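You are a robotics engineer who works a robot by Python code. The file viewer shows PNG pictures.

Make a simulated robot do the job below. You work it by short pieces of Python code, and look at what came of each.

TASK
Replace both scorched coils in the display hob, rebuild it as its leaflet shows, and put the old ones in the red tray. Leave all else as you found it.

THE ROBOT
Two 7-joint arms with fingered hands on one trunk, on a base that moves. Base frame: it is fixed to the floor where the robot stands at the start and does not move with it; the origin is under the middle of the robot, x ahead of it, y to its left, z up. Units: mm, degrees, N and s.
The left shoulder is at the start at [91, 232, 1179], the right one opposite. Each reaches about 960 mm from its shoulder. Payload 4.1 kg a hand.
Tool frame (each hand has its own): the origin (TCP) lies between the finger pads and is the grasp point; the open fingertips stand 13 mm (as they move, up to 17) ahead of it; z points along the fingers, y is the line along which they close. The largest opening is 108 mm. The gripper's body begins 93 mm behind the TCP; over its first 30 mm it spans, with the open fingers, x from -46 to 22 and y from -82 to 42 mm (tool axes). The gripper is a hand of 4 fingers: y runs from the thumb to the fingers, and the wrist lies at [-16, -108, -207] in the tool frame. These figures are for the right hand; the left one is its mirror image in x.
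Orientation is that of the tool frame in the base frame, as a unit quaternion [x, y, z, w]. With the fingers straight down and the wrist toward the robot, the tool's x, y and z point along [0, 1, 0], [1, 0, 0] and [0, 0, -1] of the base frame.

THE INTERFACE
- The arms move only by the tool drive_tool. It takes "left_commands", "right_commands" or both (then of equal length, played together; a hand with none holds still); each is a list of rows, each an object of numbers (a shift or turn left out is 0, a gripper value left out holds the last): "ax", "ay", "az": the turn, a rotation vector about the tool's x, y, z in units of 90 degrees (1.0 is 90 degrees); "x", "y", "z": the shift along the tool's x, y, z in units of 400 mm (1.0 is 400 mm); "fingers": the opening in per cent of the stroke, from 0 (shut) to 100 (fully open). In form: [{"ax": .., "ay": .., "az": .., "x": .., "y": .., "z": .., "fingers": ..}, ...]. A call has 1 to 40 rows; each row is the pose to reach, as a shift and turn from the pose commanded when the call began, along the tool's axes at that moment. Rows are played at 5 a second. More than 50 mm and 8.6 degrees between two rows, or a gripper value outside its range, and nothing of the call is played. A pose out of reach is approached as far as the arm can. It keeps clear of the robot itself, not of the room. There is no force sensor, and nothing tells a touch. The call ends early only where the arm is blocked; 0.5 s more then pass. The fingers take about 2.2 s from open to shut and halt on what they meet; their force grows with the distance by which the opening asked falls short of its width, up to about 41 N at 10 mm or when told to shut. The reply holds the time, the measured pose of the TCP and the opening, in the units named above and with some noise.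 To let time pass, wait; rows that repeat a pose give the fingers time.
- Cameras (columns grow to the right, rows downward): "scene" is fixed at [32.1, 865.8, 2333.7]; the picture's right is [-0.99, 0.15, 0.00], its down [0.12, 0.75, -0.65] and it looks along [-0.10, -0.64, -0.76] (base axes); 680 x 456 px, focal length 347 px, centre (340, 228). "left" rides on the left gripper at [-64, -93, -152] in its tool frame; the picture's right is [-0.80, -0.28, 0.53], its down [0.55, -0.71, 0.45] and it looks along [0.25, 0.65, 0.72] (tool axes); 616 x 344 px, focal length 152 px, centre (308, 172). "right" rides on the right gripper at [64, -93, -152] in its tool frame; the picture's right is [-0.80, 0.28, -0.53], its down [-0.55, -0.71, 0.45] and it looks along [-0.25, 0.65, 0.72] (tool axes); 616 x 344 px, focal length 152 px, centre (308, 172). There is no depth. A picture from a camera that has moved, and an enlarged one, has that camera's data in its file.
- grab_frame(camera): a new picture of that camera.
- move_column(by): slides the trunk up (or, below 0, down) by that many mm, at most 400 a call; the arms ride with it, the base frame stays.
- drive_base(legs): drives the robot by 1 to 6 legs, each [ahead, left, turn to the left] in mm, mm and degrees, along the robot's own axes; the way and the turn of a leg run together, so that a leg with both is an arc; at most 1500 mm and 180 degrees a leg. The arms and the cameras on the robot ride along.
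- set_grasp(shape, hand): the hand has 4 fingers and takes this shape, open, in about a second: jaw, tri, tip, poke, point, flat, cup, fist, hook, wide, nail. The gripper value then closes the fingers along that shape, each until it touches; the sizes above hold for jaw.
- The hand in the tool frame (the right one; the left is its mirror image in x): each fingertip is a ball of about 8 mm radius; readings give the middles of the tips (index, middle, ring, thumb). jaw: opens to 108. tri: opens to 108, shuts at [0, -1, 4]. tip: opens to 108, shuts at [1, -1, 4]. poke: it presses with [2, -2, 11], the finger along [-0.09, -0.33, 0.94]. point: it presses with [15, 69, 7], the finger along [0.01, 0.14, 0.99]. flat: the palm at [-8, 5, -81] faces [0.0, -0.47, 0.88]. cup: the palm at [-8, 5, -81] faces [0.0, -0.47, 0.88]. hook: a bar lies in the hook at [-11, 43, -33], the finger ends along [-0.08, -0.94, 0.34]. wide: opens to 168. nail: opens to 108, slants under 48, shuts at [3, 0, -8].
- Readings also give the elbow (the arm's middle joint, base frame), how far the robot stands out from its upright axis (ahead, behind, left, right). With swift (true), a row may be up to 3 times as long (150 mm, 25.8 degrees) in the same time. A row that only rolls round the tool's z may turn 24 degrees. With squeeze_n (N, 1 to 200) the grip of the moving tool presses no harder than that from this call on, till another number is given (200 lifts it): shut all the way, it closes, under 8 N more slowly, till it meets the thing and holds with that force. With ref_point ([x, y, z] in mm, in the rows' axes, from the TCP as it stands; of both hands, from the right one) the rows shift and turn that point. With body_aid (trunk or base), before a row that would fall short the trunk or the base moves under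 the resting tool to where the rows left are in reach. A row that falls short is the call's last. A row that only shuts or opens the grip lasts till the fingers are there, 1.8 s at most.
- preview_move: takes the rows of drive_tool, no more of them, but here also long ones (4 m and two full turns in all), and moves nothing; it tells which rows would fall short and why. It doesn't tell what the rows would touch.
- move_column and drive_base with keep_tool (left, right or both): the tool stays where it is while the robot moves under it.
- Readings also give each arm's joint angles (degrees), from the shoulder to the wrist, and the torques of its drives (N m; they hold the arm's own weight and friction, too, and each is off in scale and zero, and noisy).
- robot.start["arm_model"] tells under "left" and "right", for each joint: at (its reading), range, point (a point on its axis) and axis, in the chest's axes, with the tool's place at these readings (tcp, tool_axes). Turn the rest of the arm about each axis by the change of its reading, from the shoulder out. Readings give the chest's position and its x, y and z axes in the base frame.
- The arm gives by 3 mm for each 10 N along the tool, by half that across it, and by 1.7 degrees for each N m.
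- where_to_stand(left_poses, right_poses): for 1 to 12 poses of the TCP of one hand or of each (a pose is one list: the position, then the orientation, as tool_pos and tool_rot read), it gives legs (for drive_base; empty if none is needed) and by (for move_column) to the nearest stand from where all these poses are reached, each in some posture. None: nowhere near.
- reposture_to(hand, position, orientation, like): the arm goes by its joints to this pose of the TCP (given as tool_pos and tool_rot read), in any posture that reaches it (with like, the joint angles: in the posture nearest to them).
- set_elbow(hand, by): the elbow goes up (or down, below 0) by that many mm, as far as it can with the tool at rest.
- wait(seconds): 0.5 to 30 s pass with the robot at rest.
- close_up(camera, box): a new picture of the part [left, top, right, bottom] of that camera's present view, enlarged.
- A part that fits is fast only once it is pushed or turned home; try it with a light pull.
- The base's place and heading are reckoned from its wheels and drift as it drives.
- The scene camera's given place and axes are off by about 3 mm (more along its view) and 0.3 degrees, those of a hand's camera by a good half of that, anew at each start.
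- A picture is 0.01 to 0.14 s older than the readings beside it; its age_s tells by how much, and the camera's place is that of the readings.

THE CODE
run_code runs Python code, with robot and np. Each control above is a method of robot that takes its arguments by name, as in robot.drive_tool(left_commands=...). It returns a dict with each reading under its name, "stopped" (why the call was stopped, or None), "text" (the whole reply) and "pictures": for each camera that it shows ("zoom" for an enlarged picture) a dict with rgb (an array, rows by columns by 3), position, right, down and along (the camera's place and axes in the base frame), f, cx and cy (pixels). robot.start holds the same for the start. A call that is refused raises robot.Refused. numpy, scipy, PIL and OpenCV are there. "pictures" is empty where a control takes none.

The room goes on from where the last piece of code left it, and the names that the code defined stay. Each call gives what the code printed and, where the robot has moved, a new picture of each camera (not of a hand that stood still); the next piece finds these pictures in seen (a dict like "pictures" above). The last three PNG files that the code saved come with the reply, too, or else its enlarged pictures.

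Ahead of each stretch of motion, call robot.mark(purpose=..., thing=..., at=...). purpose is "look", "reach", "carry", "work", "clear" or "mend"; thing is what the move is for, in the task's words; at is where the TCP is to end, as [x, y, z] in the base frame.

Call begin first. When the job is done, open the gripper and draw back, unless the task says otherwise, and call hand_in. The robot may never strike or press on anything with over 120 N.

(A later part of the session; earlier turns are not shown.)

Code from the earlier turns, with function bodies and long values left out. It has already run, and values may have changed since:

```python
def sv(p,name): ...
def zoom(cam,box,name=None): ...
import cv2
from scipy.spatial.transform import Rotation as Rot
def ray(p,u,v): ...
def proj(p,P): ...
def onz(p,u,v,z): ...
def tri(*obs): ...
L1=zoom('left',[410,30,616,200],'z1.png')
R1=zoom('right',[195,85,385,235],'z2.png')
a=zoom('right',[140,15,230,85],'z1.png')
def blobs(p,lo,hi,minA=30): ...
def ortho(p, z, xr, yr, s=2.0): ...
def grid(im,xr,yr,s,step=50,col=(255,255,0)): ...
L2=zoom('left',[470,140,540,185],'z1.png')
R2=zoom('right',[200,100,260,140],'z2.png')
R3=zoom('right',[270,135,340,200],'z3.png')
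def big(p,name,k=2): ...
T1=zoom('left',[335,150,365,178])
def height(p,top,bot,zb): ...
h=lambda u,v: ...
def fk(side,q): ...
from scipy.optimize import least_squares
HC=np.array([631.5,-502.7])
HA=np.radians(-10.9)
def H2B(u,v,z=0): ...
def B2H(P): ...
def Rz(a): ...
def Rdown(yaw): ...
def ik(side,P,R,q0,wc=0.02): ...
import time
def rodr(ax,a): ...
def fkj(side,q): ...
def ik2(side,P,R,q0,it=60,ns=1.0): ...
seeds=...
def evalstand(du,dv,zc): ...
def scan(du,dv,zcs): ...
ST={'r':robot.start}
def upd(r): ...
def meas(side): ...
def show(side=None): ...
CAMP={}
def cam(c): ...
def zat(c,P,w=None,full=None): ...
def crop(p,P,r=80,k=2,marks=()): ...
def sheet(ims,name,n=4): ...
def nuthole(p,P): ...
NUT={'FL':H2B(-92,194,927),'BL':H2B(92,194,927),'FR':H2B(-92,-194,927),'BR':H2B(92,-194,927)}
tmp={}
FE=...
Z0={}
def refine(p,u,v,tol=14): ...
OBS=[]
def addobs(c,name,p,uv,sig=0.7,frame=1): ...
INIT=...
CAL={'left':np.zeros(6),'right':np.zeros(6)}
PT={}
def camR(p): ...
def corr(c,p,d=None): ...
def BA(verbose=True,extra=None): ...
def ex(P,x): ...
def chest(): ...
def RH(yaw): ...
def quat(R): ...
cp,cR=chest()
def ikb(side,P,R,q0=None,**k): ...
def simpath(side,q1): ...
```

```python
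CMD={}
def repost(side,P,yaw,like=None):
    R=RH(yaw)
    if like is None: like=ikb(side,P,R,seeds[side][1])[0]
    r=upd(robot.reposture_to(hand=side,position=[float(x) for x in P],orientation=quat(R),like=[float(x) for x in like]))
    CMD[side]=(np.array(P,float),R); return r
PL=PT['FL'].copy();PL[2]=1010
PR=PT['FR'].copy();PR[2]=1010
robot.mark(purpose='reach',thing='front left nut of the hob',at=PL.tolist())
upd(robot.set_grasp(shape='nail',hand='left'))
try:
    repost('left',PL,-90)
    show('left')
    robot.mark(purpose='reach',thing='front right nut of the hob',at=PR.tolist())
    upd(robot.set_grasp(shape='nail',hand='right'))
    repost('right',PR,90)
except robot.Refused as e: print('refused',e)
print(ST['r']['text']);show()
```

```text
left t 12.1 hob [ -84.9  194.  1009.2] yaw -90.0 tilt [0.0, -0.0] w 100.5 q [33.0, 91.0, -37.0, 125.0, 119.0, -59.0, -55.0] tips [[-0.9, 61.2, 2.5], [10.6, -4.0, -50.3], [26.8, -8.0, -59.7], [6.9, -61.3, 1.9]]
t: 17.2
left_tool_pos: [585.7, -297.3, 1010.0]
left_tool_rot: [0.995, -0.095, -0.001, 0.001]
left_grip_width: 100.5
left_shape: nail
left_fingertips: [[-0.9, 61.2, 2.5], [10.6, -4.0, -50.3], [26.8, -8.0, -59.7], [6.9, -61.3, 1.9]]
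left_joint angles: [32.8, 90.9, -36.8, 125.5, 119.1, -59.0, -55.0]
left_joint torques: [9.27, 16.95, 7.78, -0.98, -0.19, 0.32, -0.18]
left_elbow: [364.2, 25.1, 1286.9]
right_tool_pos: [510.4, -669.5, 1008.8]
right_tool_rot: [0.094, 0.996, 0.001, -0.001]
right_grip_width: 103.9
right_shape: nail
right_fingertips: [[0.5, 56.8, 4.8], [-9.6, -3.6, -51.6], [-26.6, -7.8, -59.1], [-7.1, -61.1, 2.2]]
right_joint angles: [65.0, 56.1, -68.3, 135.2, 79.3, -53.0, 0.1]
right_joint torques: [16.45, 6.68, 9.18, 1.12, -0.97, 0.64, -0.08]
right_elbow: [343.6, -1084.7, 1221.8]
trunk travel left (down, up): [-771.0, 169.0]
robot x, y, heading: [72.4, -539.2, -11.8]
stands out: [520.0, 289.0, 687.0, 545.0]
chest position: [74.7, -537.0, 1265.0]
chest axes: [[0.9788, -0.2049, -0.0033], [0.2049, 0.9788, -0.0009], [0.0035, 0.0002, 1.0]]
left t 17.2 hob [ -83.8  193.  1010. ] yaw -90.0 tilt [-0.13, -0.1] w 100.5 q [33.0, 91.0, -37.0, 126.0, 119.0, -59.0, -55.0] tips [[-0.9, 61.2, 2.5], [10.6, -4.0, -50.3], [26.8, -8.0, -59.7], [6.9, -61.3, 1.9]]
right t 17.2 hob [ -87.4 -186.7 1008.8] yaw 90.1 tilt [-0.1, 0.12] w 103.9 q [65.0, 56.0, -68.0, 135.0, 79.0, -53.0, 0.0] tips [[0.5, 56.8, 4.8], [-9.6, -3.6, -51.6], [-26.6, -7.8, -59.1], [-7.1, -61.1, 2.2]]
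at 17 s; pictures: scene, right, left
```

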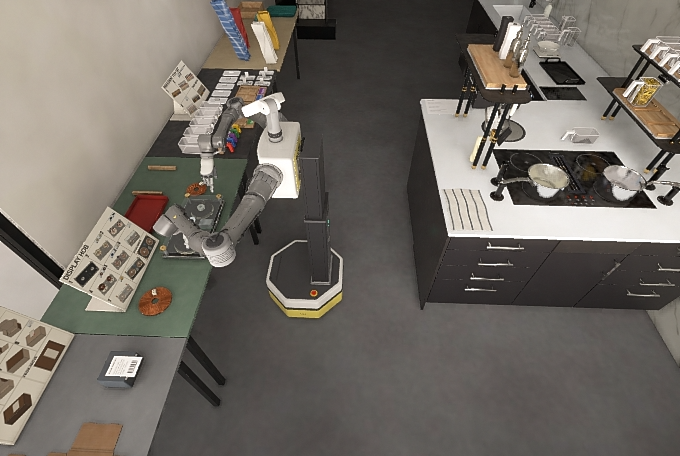

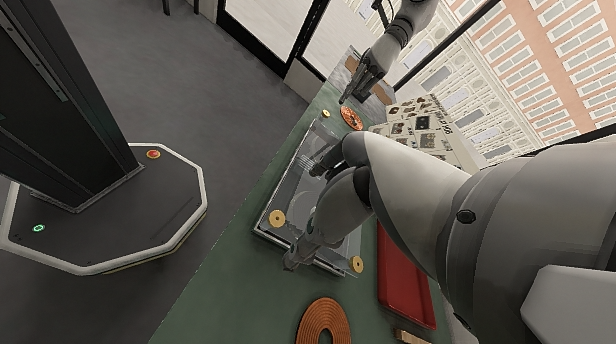

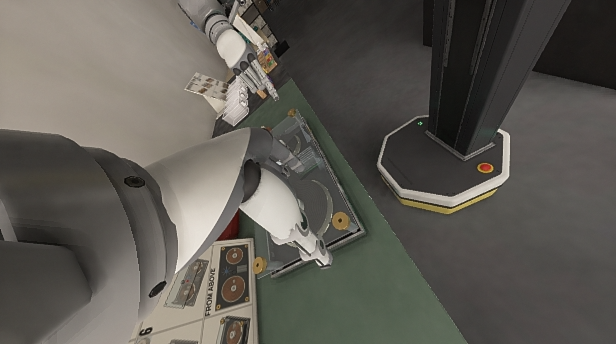

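```python
def patch(p,P,half=25,s=8):
    # top-down patch in hob axes round P (up=+u, left=+v)
    n=int(2*half*s); t=half-(np.arange(n)+.5)/s
    U,V=np.meshgrid(t,t,indexing='ij'); c,sn=np.cos(HA),np.sin(HA)
    Q=np.stack([P[0]+c*U-sn*V,P[1]+sn*U+c*V,np.full_like(U,P[2])],-1)
    uv=proj(p,Q).astype(np.float32)
    return cv2.remap(p['rgb'],uv[...,0]-.5,uv[...,1]-.5,cv2.INTER_CUBIC)
def p2w(P,col,row,half=25,s=8):
    U=half-(row)/s;V=half-(col)/s;c,sn=np.cos(HA),np.sin(HA)
    return np.array([P[0]+c*U-sn*V,P[1]+sn*U+c*V,P[2]])
def circfit(im,radii,s=8,search=5,c0=None):
    # best centre for concentric circles by radial gradient
    g=cv2.GaussianBlur(im.astype(np.float32),(0,0),1.5); gx=cv2.Sobel(g,-1,1,0);gy=cv2.Sobel(g,-1,0,1)
    n=im.shape[0]; th=np.linspace(0,2*np.pi,90,endpoint=False);ct,st_=np.cos(th),np.sin(th)
    def sc(cx,cy,rs):
        tot=0
        for r in rs:
            X=(cx+r*s*ct-.5).astype(np.float32)[None];Y=(cy+r*s*st_-.5).astype(np.float32)[None]
            a_=cv2.remap(gx,X,Y,1)[0]*ct[:,None]+cv2.remap(gy,X,Y,1)[0]*st_[:,None]
            tot+=np.sqrt(np.linalg.norm(a_,axis=1)).mean()
        return tot
    c0=(n/2,n/2) if c0 is None else c0
    best=max(((sc(c0[0]+dx,c0[1]+dy,radii),c0[0]+dx,c0[1]+dy) for dx in np.arange(-search*s,search*s+1,2) for dy in np.arange(-search*s,search*s+1,2)))
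    from scipy.optimize import minimize
    r=minimize(lambda x:-sc(x[0],x[1],np.array(radii)*x[2]/100),[best[1],best[2],100],method='Nelder-Mead',options=dict(initial_simplex=np.array([best[1],best[2],100])+np.vstack([np.zeros(3),np.eye(3)*1.5]),xatol=.05,fatol=1e-3))
    return r.x[:2],r.x[2]/100,-r.fun
RAD={'FL':[3.3],'BL':[3.3],'FR':[3.3],'BR':[3.3],'postL':[7],'postR':[7],'knob':[15]}
for k in ('oL1','oL2','oR1','oR2','nS1','nS2','nL1','nL2'): RAD[k]=[2.6]
PEND=[]
def look(items,name='z1.png',half=20,s=6,search=4):
    PEND.clear();ims=[]
    for c in {i[0] for i in items}: cam(c)
    for it in items:
        c,k=it[:2];P=it[2] if len(it)>2 else PT[k];rad=it[3] if len(it)>3 else RAD[k]
        u,v=proj(CAMP[c],P)
        if not(0<u<616 and 0<v<344): print('out',c,k);continue
        p=zat(c,P);pc=corr(c,p);im=patch(pc,P,half,s)
        ce,sc_,q=circfit(im,rad,s,search);W=p2w(P,ce[0],ce[1],half,s)
        uv=proj(pc,W);PEND.append((c,k,p,uv,W))
        for r in rad: cv2.circle(im,(int(ce[0]*16-8),int(ce[1]*16-8)),int(r*sc_*s*16),(0,255,0),1,cv2.LINE_AA,4)
        cv2.putText(im,f'{len(PEND)-1} {c} {k}',(3,14),0,.45,(255,255,0),1);ims.append(im)
        print(len(PEND)-1,c,k,B2H(W),'d',B2H(W)-B2H(P),'scale %.3f q %.1f'%(sc_,q))
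    sheet(ims,name,5)
def accept(idx,sig=0.8):
    for i in idx:
        c,k,p,uv,W=PEND[i];addobs(c,k,p,uv,sig)
        if k not in PT: INIT[k]=W
look([('left','FL'),('left','BL'),('left','FR'),('left','nL1'),('left','postR'),('right','FR'),('right','BR'),('right','FL'),('right','nL1'),('right','nL2'),('right','postL')])
```

```text
0 left FL [-81.4 190.4 925.9] d [ 2.7 -2.3  0. ] scale 0.885 q 4.5
1 left BL [ 99.4 189.1 925.9] d [ 1.2 -2.3  0. ] scale 1.005 q 4.8
2 left FR [ -90.6 -188.8  925.8] d [-3.7 -2.2  0. ] scale 1.006 q 3.3
out left nL1
3 left postR [   1.3 -124.6  903.2] d [-3.5 -3.6  0. ] scale 1.011 q 2.2
4 right FR [ -87.5 -184.3  925.8] d [-0.6  2.3  0. ] scale 1.009 q 17.0
5 right BR [  96.3 -185.3  925.8] d [0.3 2.7 0. ] scale 0.991 q 19.4
6 right FL [-85.  198.9 925.9] d [-0.9  6.2  0. ] scale 0.969 q 20.7
7 right nL1 [ 80.6 413.9 876.6] d [ 2.7 -3.6  0. ] scale 0.646 q 12.8
8 right nL2 [ 84.4 412.6 876.5] d [2.8 4.4 0. ] scale 0.910 q 7.9
9 right postL [  5.7 108.  903.1] d [-0.6  3.   0. ] scale 1.002 q 1.8
at 20 s; pictures: z1.png
```

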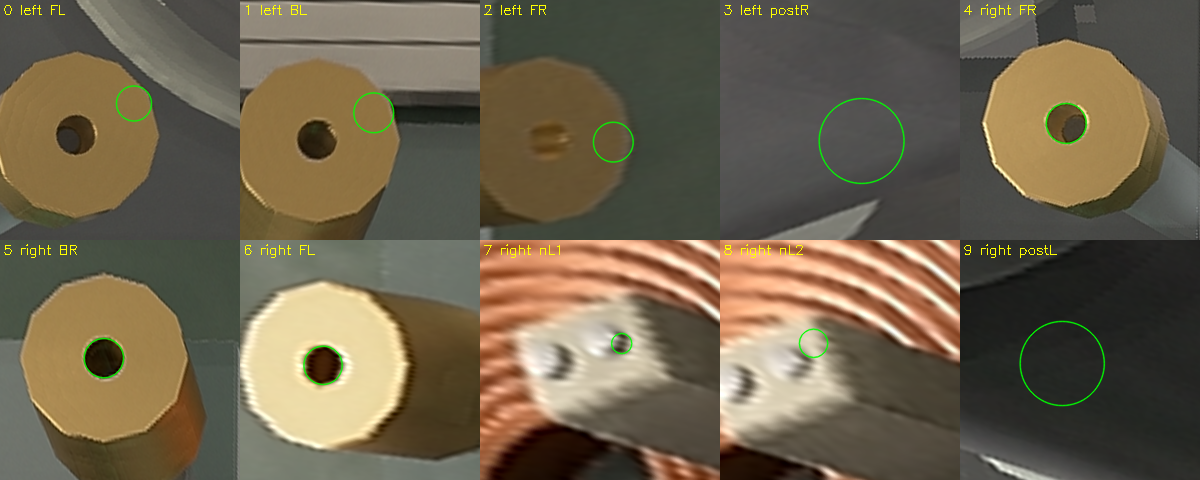

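```python
for k in NUT: RAD[k]=[3.3,13.6]
look([('left','FL'),('left','BL'),('left','FR'),('right','FR'),('right','BR'),('right','FL'),('right','nL1',PT['nL1']+H2B(0,9)-H2B(0,0),[2.6])],half=26,s=5,search=10)
```

```text
0 left FL [-86.6 200.2 925.9] d [-2.5  7.4  0. ] scale 1.000 q 26.3
1 left BL [ 94.8 198.6 925.9] d [-3.4  7.3  0. ] scale 0.994 q 26.1
2 left FR [ -90.3 -178.2  925.8] d [-3.4  8.4  0. ] scale 0.993 q 13.5
3 right FR [ -87.5 -184.3  925.8] d [-0.6  2.3  0. ] scale 1.006 q 32.0
4 right BR [  96.3 -185.3  925.8] d [0.3 2.7 0. ] scale 1.010 q 32.8
5 right FL [-85.  198.9 925.9] d [-0.9  6.2  0. ] scale 1.004 q 38.9
6 right nL1 [ 77.3 424.8 876.6] d [-0.5 -1.8  0. ] scale 1.079 q 12.6
at 24 s; pictures: z1.png
```

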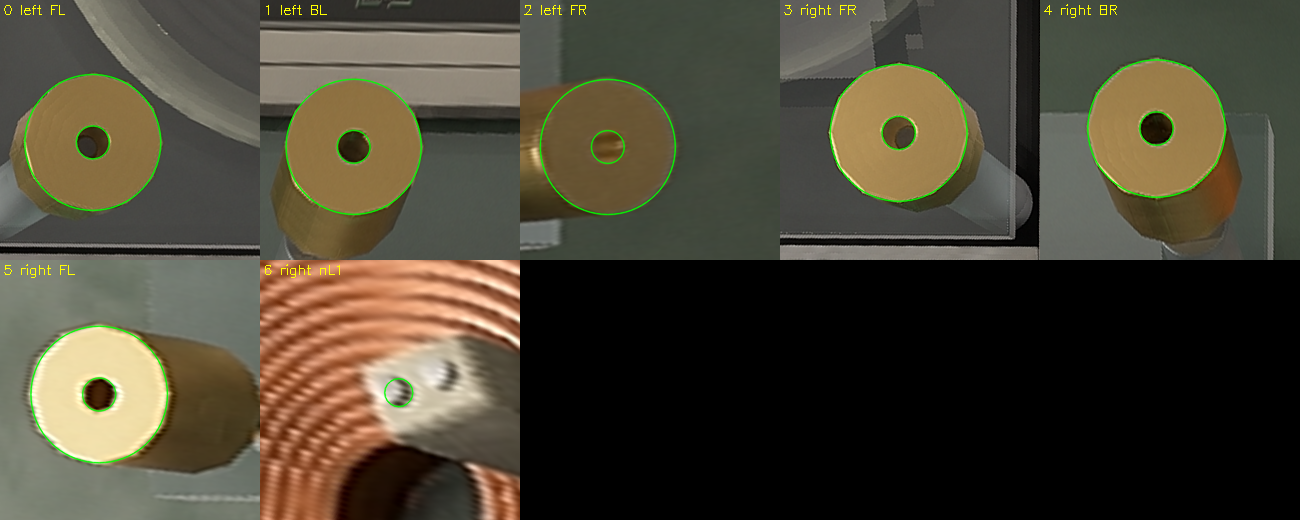

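```python
accept(range(6),0.7)
s=BA(extra=ex)
```

```text
cal [-1.52, 1.77, -0.45, -0.07, 0.07, -0.12, 1.48, 0.5, 1.05, -0.03, 0.02, 0.09] +- [0.94, 0.82, 1.09, 0.08, 0.09, 0.07, 0.91, 0.8, 1.02, 0.09, 0.08, 0.06] drift [-3.42, -4.71, -0.19, -0.0, 0.01, 0.46] cost 11.7 46
  BL [ 99.4 197.3 923.9] [0.6 0.6 1.3]
  BR [  97.2 -185.6  923.9] [0.6 0.4 1.3]
  FL [-84.5 198.9 924. ] [0.4 0.6 1.3]
  FR [ -86.9 -184.4  923.9] [0.4 0.4 1.3]
  knob [  6.4   5.9 933.3] [0.9 1.1 2.1]
  nL1 [ 78.9 425.6 874.2] [0.8 0.9 1.5]
  nL2 [ 82.6 416.2 874.2] [0.8 0.9 1.5]
  nS1 [  81.6 -339.1  874.2] [0.6 0.4 1.5]
  nS2 [  76.4 -347.6  874.2] [0.6 0.4 1.5]
  oL1 [  7.2  72.8 898.8] [0.6 0.7 1.4]
  oL2 [  7.1  63.  898.8] [0.6 0.7 1.5]
  oR1 [   5.4 -156.7  898.8] [0.5 0.4 1.4]
  oR2 [   5.4 -166.8  898.8] [0.5 0.4 1.4]
  postL [  6.8 110.3 900.7] [0.5 0.7 1.4]
  postR [   5.5 -117.9  900.8] [0.5 0.5 1.4]
  r1a [ 474.6 -249.2  870.6] [4.9 1.4 4. ]
  r1b [ 474.9 -263.1  869.6] [4.9 1.4 3.9]
  r1c [ 291.4 -248.9  871.9] [2.9 1.2 3.3]
  r1d [ 291.9 -262.1  872.1] [2.9 1.2 3.3]
view dev [0.09, 0.07, 0.07, 0.03, 0.03, 0.02]
at 24 s; pictures: none, as the robot has not moved
```

```python
from scipy.spatial.transform import Slerp
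from scipy.ndimage import gaussian_filter1d
GR={'left':100.,'right':100.}
def path(side,wps,vmax=42,wmax=7.5,blend=0,nmin=2,n=None):
    """wps: list of (P,R,fingers or None). smooth timed rows from the commanded pose"""
    P0,R0_=CMD[side];Ps=[P0];Rs=[R0_];Gs=[GR[side]]
    for w in wps:
        Ps.append(np.array(w[0],float));Rs.append(w[1] if w[1] is not None else Rs[-1]);Gs.append(w[2] if len(w)>2 and w[2] is not None else Gs[-1])
    Ps=np.array(Ps);rr=Rot.from_matrix(np.array(Rs))
    seg=[max(np.linalg.norm(Ps[i+1]-Ps[i])/(wps[i][3] if len(wps[i])>3 else vmax),np.degrees((rr[i+1]*rr[i].inv()).magnitude())/wmax,abs(Gs[i+1]-Gs[i])/10,1e-3) for i in range(len(wps))]
    T=np.r_[0,np.cumsum(seg)];tot=T[-1]
    N=max(int(np.ceil(tot+1.0)),nmin) if n is None else n
    ramp=min(1.5,N/2); tt=np.linspace(0,N,N*50+1); v=np.minimum(1,np.minimum(tt,N-tt)/ramp*0.75+0.25); s_=np.r_[0,np.cumsum((v[1:]+v[:-1])/2)];s_=s_/s_[-1]*tot
    ts=s_[50::50];ts[-1]=tot
    def pos(t): return np.array([np.interp(t,T,Ps[:,j]) for j in range(3)])
    out=[]
    for t in ts:
        b=min(blend,t,tot-t)
        p=np.mean([pos(t+d) for d in np.linspace(-b,b,9)],0) if b>0 else pos(t)
        out.append((p,Slerp(T,rr)(min(t,tot)).as_matrix(),float(np.interp(t,T,Gs))))
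    return out
def rows(side,pl):
    P0,R0_=CMD[side];o=[]
    for p,R,g in pl:
        d=R0_.T@(p-P0)/400;a_=Rot.from_matrix(R0_.T@R).as_rotvec(degrees=True)/90
        o.append(dict(x=float(d[0]),y=float(d[1]),z=float(d[2]),ax=float(a_[0]),ay=float(a_[1]),az=float(a_[2]),fingers=float(np.clip(g,0,100))))
    return o
def play(left=None,right=None,preview=False,**kw):
    pls={s_:list(p) for s_,p in (('left',left),('right',right)) if p}
    N=max(len(p) for p in pls.values())
    for p in pls.values(): p+= [p[-1]]*(N-len(p))
    args={s_+'_commands':rows(s_,p) for s_,p in pls.items()}
    if preview:
        r=robot.preview_move(**args);print(r['text']);return r
    r=upd(robot.drive_tool(**args,**kw))
    for s_,p in pls.items():
        CMD[s_]=(p[-1][0].copy(),p[-1][1].copy());GR[s_]=p[-1][2]
        m,R=meas(s_);e=m-CMD[s_][0];ea=np.degrees(Rot.from_matrix(R@CMD[s_][1].T).as_rotvec())
        tips=r[s_+'_fingertips']
        print(s_,'t',r['t'],'hob',B2H(m),'err',Rz(-np.degrees(HA))@e,'rot',np.round(Rz(-np.degrees(HA))@ea,1).tolist(),'w',r[s_+'_grip_width'],'tips',tips[0],tips[3],'q',np.round(r[s_+'_joint angles']).astype(int).tolist())
    return r
def at(k,z,du=0,dv=0):
    P=(PT[k] if isinstance(k,str) else np.array(k,float)).copy();P+=H2B(du,dv)-H2B(0,0);P[2]=z;return P
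pc_=lambda mm:mm/108*100
robot.mark(purpose='reach',thing='front nuts of the hob',at=at('FL',952).tolist())
pl=path('left',[(at('FL',952),RH(-105),pc_(40))]);pr=path('right',[(at('FR',952),RH(105),pc_(40))])
play(pl,pr,preview=True)
r=play(pl,pr);print(r['text'])
```

```text
every row is in reach
left fingertips at the last pose, as now bent (base frame): [[559.0, -346.0, 949.0], [597.0, -292.0, 1002.0], [614.0, -296.0, 1012.0], [619.0, -240.0, 950.0]]
right fingertips at the last pose, as now bent (base frame): [[506.0, -611.0, 947.0], [522.0, -671.0, 1003.0], [539.0, -673.0, 1011.0], [523.0, -728.0, 950.0]]
left t 26.9 hob [-84.9 199.6 952.9] err [-0.4  0.7  0.9] rot [-0.1, 0.2, 0.2] w 40.0 tips [-1.0, 27.4, -6.7] [1.1, -27.8, -9.1] q [33, 83, -41, 119, 117, -68, -71]
right t 26.9 hob [ -87.4 -185.1  954.3] err [-0.5 -0.7  2.3] rot [0.1, 0.2, 0.1] w 39.6 tips [0.3, 27.9, -7.9] [-1.0, -28.1, -8.8] q [63, 52, -72, 127, 88, -53, -24]
t: 26.9
left_tool_pos: [585.9, -290.7, 952.9]
left_tool_rot: [0.975, -0.222, -0.002, 0.001]
left_grip_width: 40.0
left_shape: nail
left_fingertips: [[-1.0, 27.4, -6.7], [9.7, -3.4, -51.5], [27.8, -8.2, -59.6], [1.1, -27.8, -9.1]]
left_joint angles: [32.7, 82.9, -40.8, 118.9, 117.1, -67.5, -70.6]
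left_joint torques: [10.23, 17.32, 7.4, -0.7, -0.02, 0.12, -0.15]
left_elbow: [386.4, 15.3, 1242.0]
right_tool_pos: [510.7, -667.9, 954.3]
right_tool_rot: [-0.037, 0.999, 0.001, -0.002]
right_grip_width: 39.6
right_shape: nail
right_fingertips: [[0.3, 27.9, -7.9], [-9.5, -3.8, -50.3], [-26.6, -7.8, -59.1], [-1.0, -28.1, -8.8]]
right_joint angles: [63.1, 51.7, -71.8, 127.2, 88.5, -52.8, -24.1]
right_joint torques: [17.38, 6.41, 9.29, 1.06, -0.55, 0.54, -0.05]
right_elbow: [357.8, -1072.4, 1202.0]
left joints allow a turn about the tool's z of: [150.0, -100.0]
right joints allow a turn about the tool's z of: [110.0, -190.0]
trunk travel left (down, up): [-771.0, 169.0]
robot x, y, heading: [72.4, -539.2, -11.8]
stands out: [552.0, 289.0, 677.0, 527.0]
chest position: [75.3, -536.9, 1266.6]
chest axes: [[0.9788, -0.2049, -0.0035], [0.2049, 0.9788, -0.001], [0.0037, 0.0003, 1.0]]
at 27 s; pictures: scene, right, left
```

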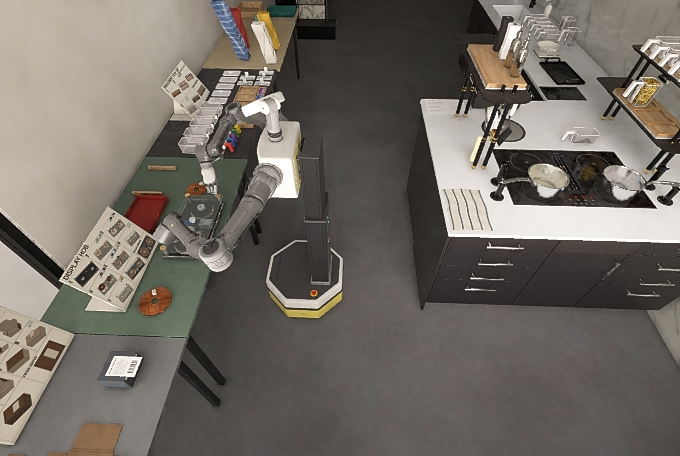

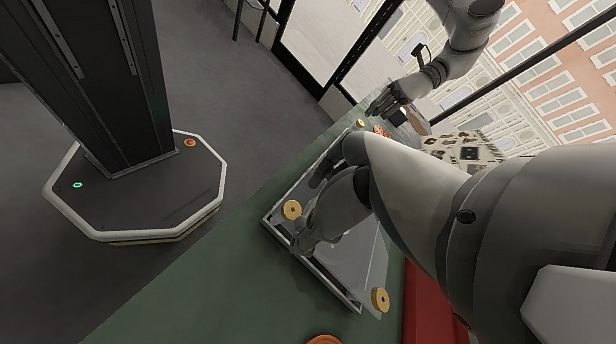

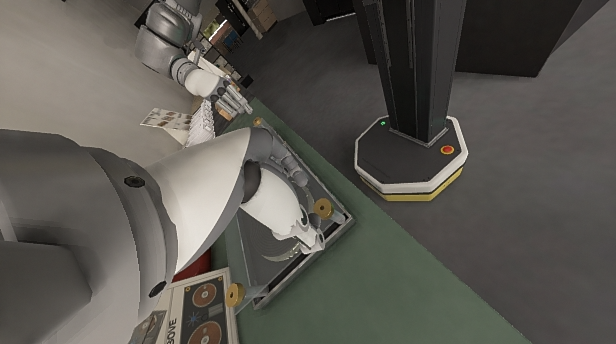

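```python
look([('left','FL'),('left','BL'),('left','FR'),('right','FR'),('right','BR'),('right','FL')],half=22,s=5,search=4)
def toolview(c,side,w=103,off=(0,0,0)):
    p,R=meas(side); z=zat(c,p+R@np.array(off,float),w); im=cv2.resize(z['rgb'],None,fx=1,fy=1).copy(); zc=corr(c,z)
    for t in [ST['r'][side+'_fingertips'][0],ST['r'][side+'_fingertips'][3],[0,0,0]]:
        Q=p+R@np.array(t,float); uv=proj(zc,Q); cv2.drawMarker(im,(int(uv[0]),int(uv[1])),(0,255,0),0,7,1)
    return im
sheet([toolview('left','left',180),toolview('right','right',180),toolview('left','right',70),toolview('right','left',70)],'z2.png',2)
```

```text
0 left FL [-85.3 201.5 924. ] d [-0.9  2.6  0. ] scale 1.002 q 21.3
1 left BL [ 96.9 200.2 923.9] d [-2.5  2.9  0. ] scale 0.993 q 24.6
2 left FR [ -90.3 -177.3  923.9] d [-3.4  7.1  0. ] scale 1.064 q 7.5
3 right FR [ -86.7 -186.   923.9] d [ 0.3 -1.6  0. ] scale 1.002 q 30.6
4 right BR [  96.2 -187.6  923.9] d [-1. -2.  0.] scale 1.004 q 31.8
5 right FL [-83.8 195.5 924. ] d [ 0.7 -3.3  0. ] scale 0.997 q 37.0
at 27 s; pictures: z1.png, z2.png
```

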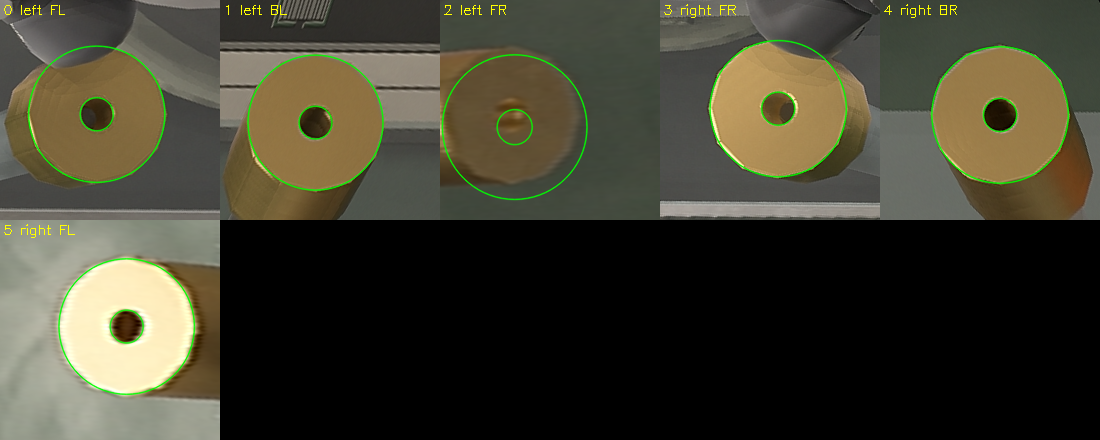

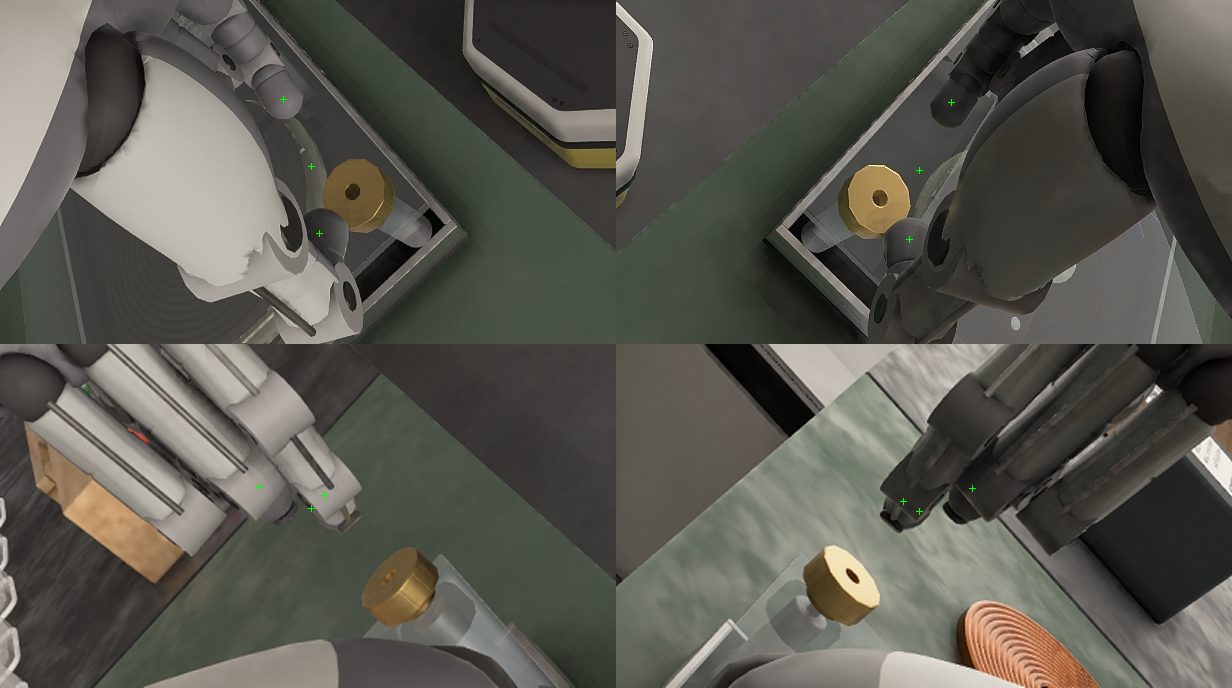

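```python
accept([0,1,3,4,5],0.7)
s=BA(extra=ex)
sheet([crop(corr(c,p),PT[k],100,2) for c,k,p,uv,W in PEND],'z1.png',3)
```

```text
cal [-2.5, 1.38, 0.52, -0.17, 0.16, -0.14, 2.21, -0.09, 1.72, -0.08, -0.05, 0.03] +- [0.97, 0.81, 1.09, 0.07, 0.09, 0.06, 0.9, 0.76, 1.03, 0.07, 0.07, 0.05] drift [-3.02, -4.75, -0.06, -0.0, 0.01, 0.43] cost 25.4 51
  BL [ 99.7 197.7 922.9] [0.5 0.6 1.4]
  BR [  98.  -185.2  922.9] [0.5 0.4 1.4]
  FL [-84.1 199.  923.1] [0.4 0.6 1.4]
  FR [ -86.4 -184.   923. ] [0.4 0.4 1.4]
  knob [  6.8   6.1 932.9] [0.9 1.1 2.1]
  nL1 [ 79.  426.3 873. ] [0.8 0.9 1.5]
  nL2 [ 82.8 416.9 872.9] [0.8 0.9 1.5]
  nS1 [  82.4 -338.9  873. ] [0.6 0.4 1.5]
  nS2 [  77.2 -347.4  873. ] [0.6 0.4 1.5]
  oL1 [  7.6  73.4 897.8] [0.5 0.7 1.5]
  oL2 [  7.5  63.6 897.8] [0.5 0.7 1.5]
  oR1 [   6.  -156.2  897.8] [0.4 0.4 1.5]
  oR2 [   5.9 -166.4  897.8] [0.4 0.4 1.5]
  postL [  7.1 110.7 899.9] [0.5 0.6 1.5]
  postR [   6.  -117.6  900. ] [0.4 0.4 1.5]
  r1a [ 476.1 -248.6  868.7] [4.9 1.4 3.9]
  r1b [ 476.4 -262.6  867.8] [4.8 1.4 3.9]
  r1c [ 292.5 -248.5  870.4] [2.9 1.2 3.3]
  r1d [ 293.  -261.7  870.5] [2.8 1.2 3.3]
view dev [0.62, 0.29, 0.12, 0.08, 0.08, 0.04]
at 27 s; pictures: z1.png
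```

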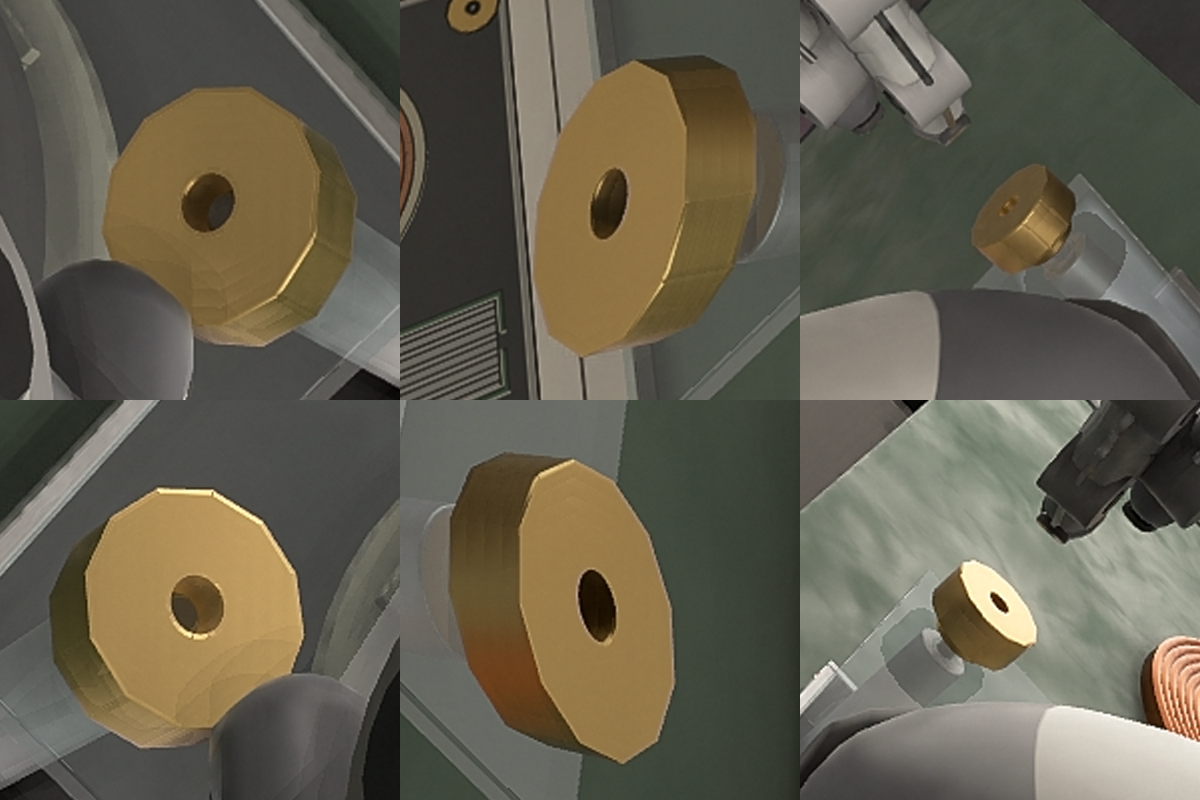

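```python
old=[o for o in OBS[-5:]]
for o in old: print(o['c'],o['name'],o['p']['position'],o['p']['age_s'])
time.sleep(0.6)
look([('left','FL'),('left','BL'),('right','FR'),('right','BR'),('right','FL')],half=22,s=5,search=4)
for c in ('left','right'): print(CAMP[c]['position'],CAMP[c]['age_s'])
def ring(P,r,n=48,ph=0):
    th=np.radians(ph)+HA+np.arange(n+1)*2*np.pi/n; return np.stack([P[0]+r*np.cos(th),P[1]+r*np.sin(th),np.full(n+1,P[2])],-1)
def over(p,P,lines,r=100,k=3,cols=((0,255,0),(255,0,0),(0,128,255),(255,255,0),(255,0,255))):
    im=crop(p,P,r,k);u,v=proj(p,P)
    for i,L in enumerate(lines):
        uv=(proj(p,L)-[u-r,v-r])*k-.5
        cv2.polylines(im,[np.round(uv*16).astype(np.int32)],False,cols[i%len(cols)],1,cv2.LINE_AA,4)
    return im
ims=[]
for c,k,p,uv,W in PEND[1:]:
    ims.append(over(corr(c,p),W,[ring(W,14,12),ring(W-[0,0,8],14,12),ring(W-[0,0,10],14,12)],*( (90,3) if k!='FL' else (45,6))))
sheet(ims,'z2.png',2)
```

```text
left FL [ 568.6 -177.9 1102.4] 0.024
left BL [ 568.6 -177.9 1102.4] 0.024
right FR [ 454.4 -766.5 1105.2] 0.043
right BR [ 454.4 -766.5 1105.2] 0.043
right FL [ 454.4 -766.5 1105.2] 0.043
0 left FL [-84.7 200.2 923.1] d [-0.6  1.1  0. ] scale 1.005 q 20.1
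1 left BL [ 98.2 199.  922.9] d [-1.4  1.3  0. ] scale 0.995 q 24.5
2 right FR [ -86.3 -184.6  923. ] d [ 0.1 -0.6  0. ] scale 1.007 q 30.4
3 right BR [  97.6 -186.   922.9] d [-0.3 -0.8  0. ] scale 1.007 q 33.3
4 right FL [-83.8 197.5 923.1] d [ 0.3 -1.5  0. ] scale 0.998 q 37.3
[ 568.6 -177.9 1102.4] 0.024
[ 454.4 -766.5 1105.2] 0.043
at 27 s; pictures: z1.png, z2.png
```

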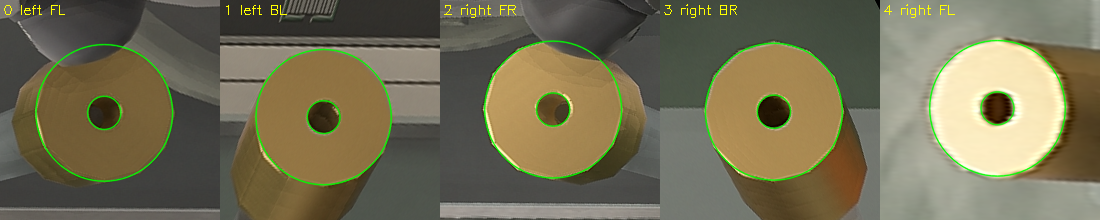

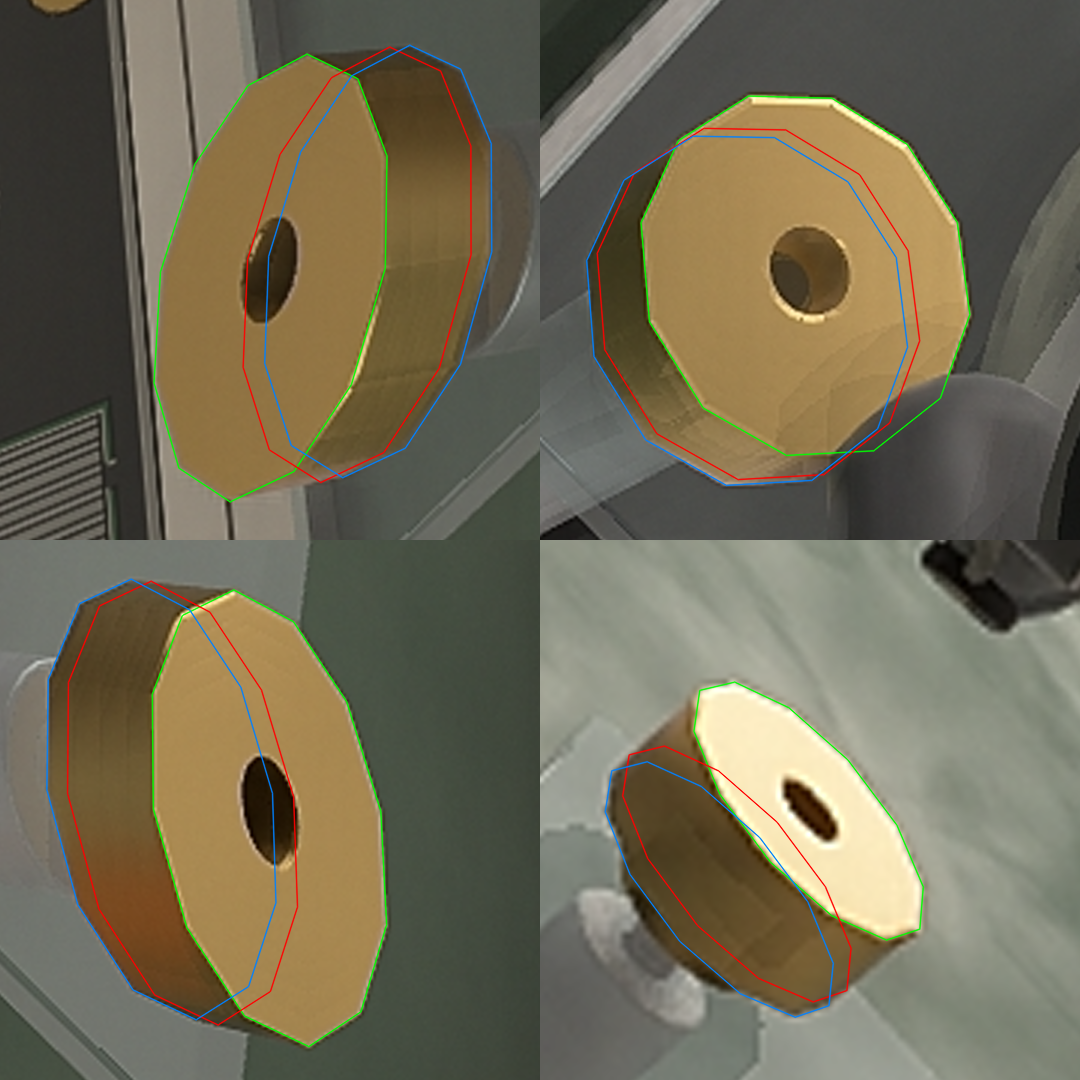

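```python
robot.mark(purpose='reach',thing='front nuts of the hob',at=at('FL',911).tolist())
pl=path('left',[(at('FL',911,0,0.3),None,None,12)]);pr=path('right',[(at('FR',910.5),None,None,12)])
r=play(pl,pr); print(r['chest position'])
for c in ('left','right'): cam(c)
sheet([toolview('left','left',130),toolview('right','right',130),toolview('left','right',60),toolview('right','left',60)],'z2.png',2)
```

```text
left t 28.4 hob [-84.3 197.4 911.2] err [-0.1 -1.9  0.2] rot [-0.2, 0.2, 0.2] w 40.0 tips [-1.0, 27.4, -6.7] [1.1, -27.8, -9.1] q [30, 80, -43, 117, 113, -66, -72]
right t 28.4 hob [ -86.4 -183.8  911.1] err [0.  0.2 0.6] rot [0.1, 0.2, 0.1] w 39.6 tips [0.3, 27.9, -7.9] [-1.0, -28.1, -8.8] q [60, 50, -74, 124, 84, -51, -26]
[75.4, -536.9, 1266.6]
at 28 s; pictures: scene, right, left, z2.png
```

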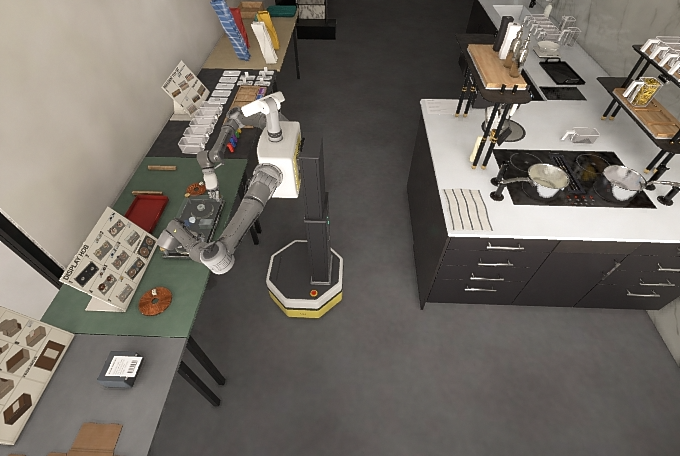

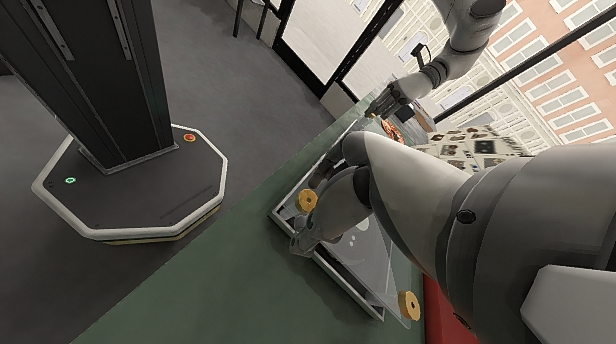

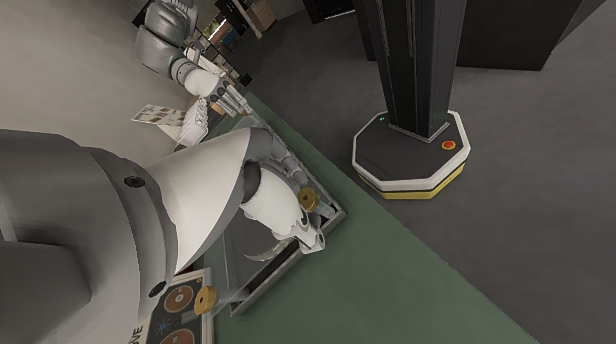

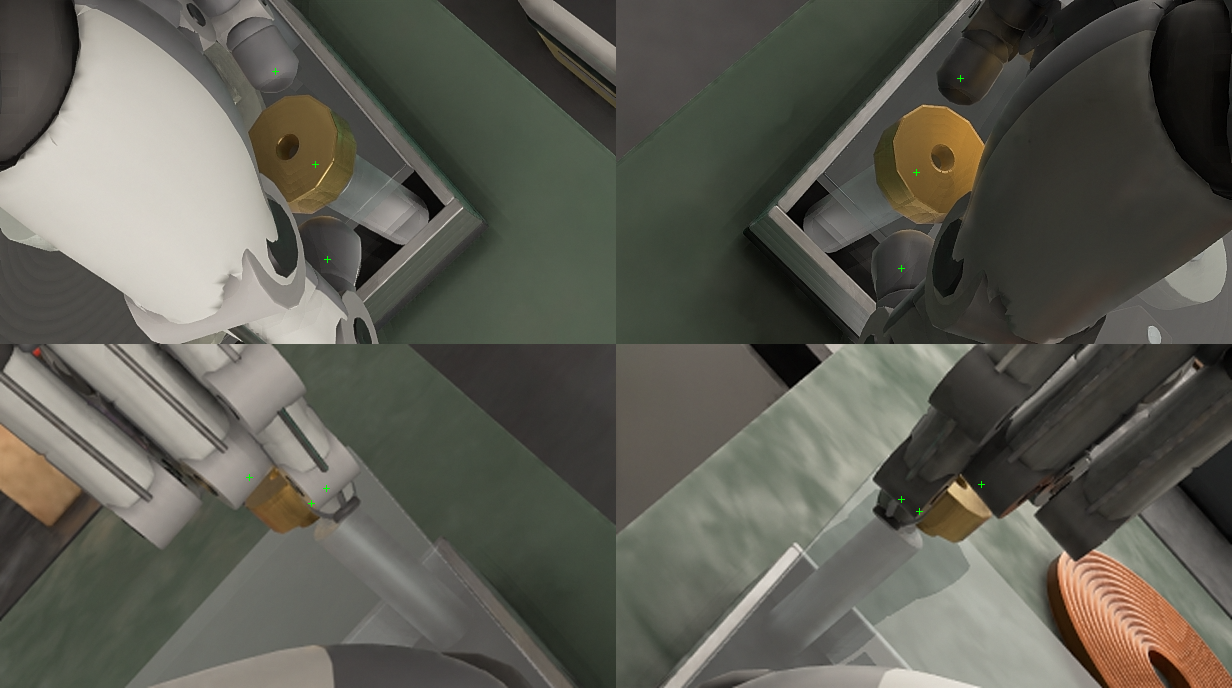

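```python
look([('left','FL'),('left','BL'),('right','FR'),('right','BR')],half=22,s=5,search=4)
accept(range(4),0.7)
def grip(side_g,n=2,**kw):
    return play(**{s_:[(CMD[s_][0],CMD[s_][1],g)]*n for s_,g in side_g.items()},**kw)
robot.mark(purpose='reach',thing='front nuts of the hob',at=at('FL',911).tolist())
pl=[(CMD['left'][0]+H2B(0,1.2)-H2B(0,0),CMD['left'][1],g) for g in (30,20,0,0)]
pr=[(CMD['right'][0],CMD['right'][1],g) for g in (30,20,0,0)]
r=play(pl,pr,squeeze_n=20)
for c in ('left','right'): cam(c)
sheet([toolview('left','left',130),toolview('right','right',130),toolview('left','right',60),toolview('right','left',60)],'z2.png',2)
print(r['left_joint torques'],r['right_joint torques'])
```

```text
0 left FL [-84.1 196.2 923.1] d [ 0.  -2.8  0. ] scale 1.001 q 17.3
1 left BL [100.5 195.  922.9] d [ 0.8 -2.8  0. ] scale 1.010 q 25.6
2 right FR [ -86.1 -183.1  923. ] d [0.3 0.9 0. ] scale 1.016 q 22.2
3 right BR [  99.9 -184.5  922.9] d [1.9 0.8 0. ] scale 1.019 q 31.5
left t 30.5 hob [-84.2 200.2 909.5] err [-0.1 -0.3 -1.5] rot [-0.2, 0.2, 0.1] w 21.2 tips [-1.8, 18.2, -7.9] [-0.4, -17.9, -9.0] q [30, 80, -43, 117, 113, -66, -73]
right t 30.5 hob [ -85.2 -183.9  910. ] err [ 1.3  0.1 -0.5] rot [0.1, 0.2, 0.1] w 20.6 tips [1.7, 18.3, -7.5] [0.9, -18.1, -9.3] q [60, 50, -74, 124, 84, -51, -26]
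[10.74, 16.51, 7.77, 0.12, 0.24, 0.03, -0.12] [17.59, 6.28, 8.79, 3.12, -0.23, 0.65, 0.06]
at 30 s; pictures: scene, right, left, z1.png, z2.png
```

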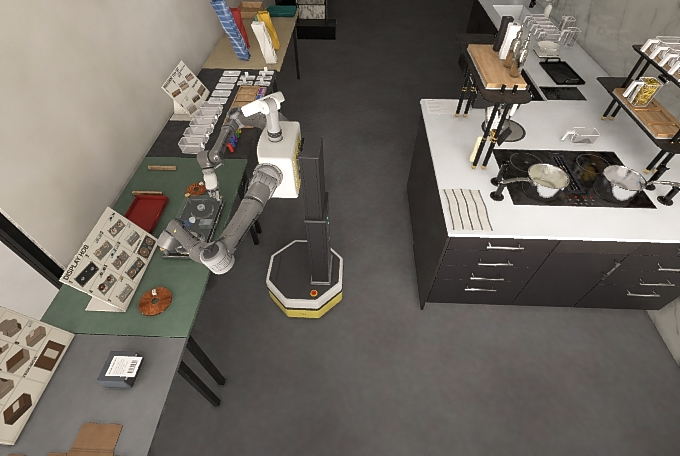

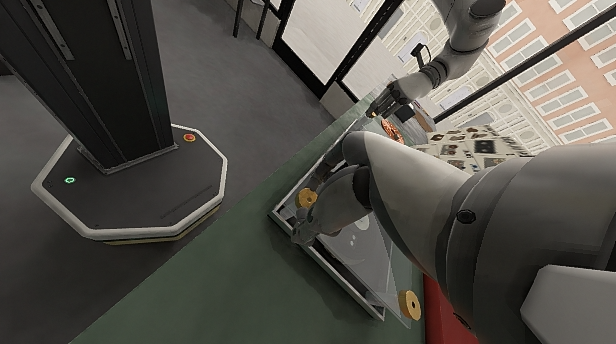

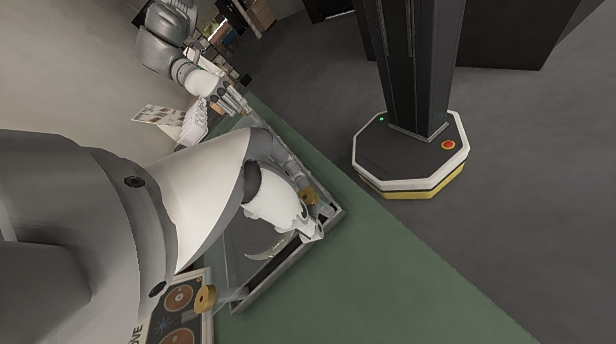

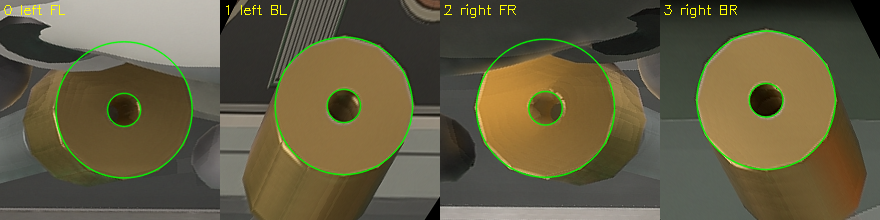

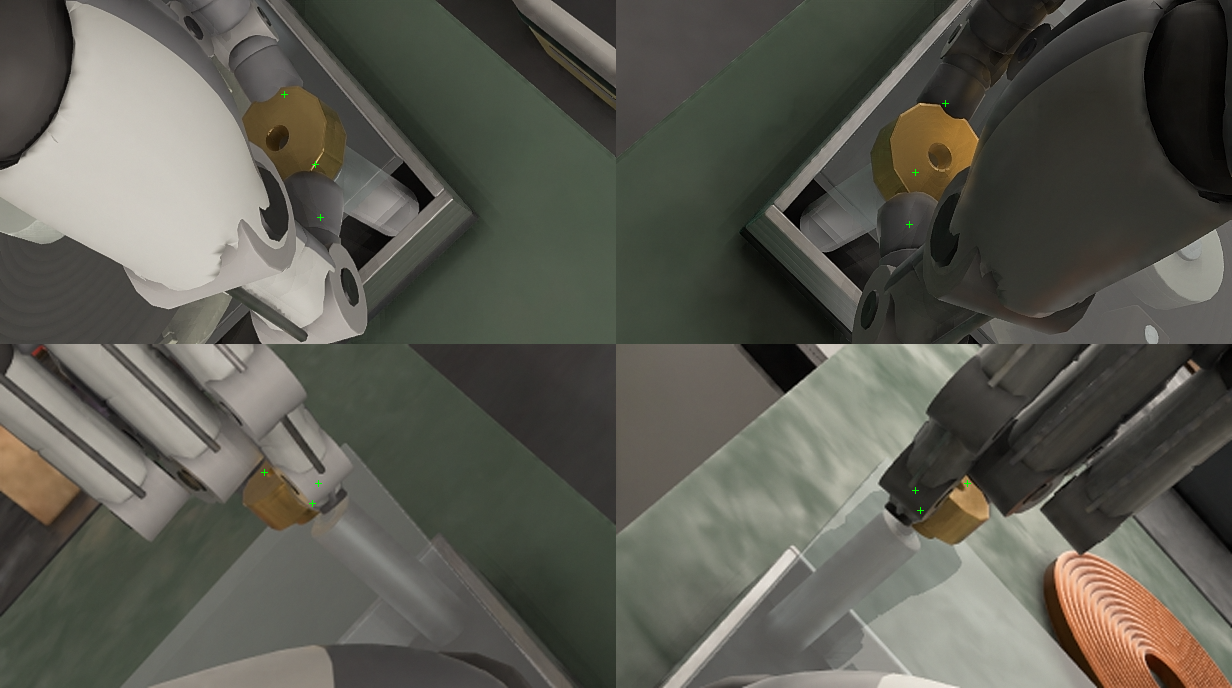

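```python
REF={}
for c in ('left','right'):
    REF[c]=zat(c,meas(c)[0],103)
robot.mark(purpose='work',thing='front left nut of the hob',at=at('FL',917).tolist())
P=CMD['left'][0]
r=play([(P+[0,0,dz],CMD['left'][1],0) for dz in (1.5,3,4.5,6)])
print(r['left_joint torques'],r['right_joint torques'])
for c in ('left','right'): cam(c)
sheet([toolview('left','left',130),toolview('right','right',130),toolview('left','right',60),toolview('right','left',60)],'z2.png',2)
```

```text
left t 31.8 hob [-85.6 200.9 913.3] err [-1.5  0.4 -3.7] rot [-0.2, 0.4, 0.1] w 19.0 tips [-2.8, 18.1, -7.2] [-0.4, -17.9, -9.0] q [30, 80, -43, 117, 113, -66, -72]
[13.1, 20.36, 10.52, 0.66, 0.37, 0.28, 0.02] [17.09, 5.85, 9.64, 2.34, -0.37, 0.84, -0.05]
at 32 s; pictures: scene, z2.png
```

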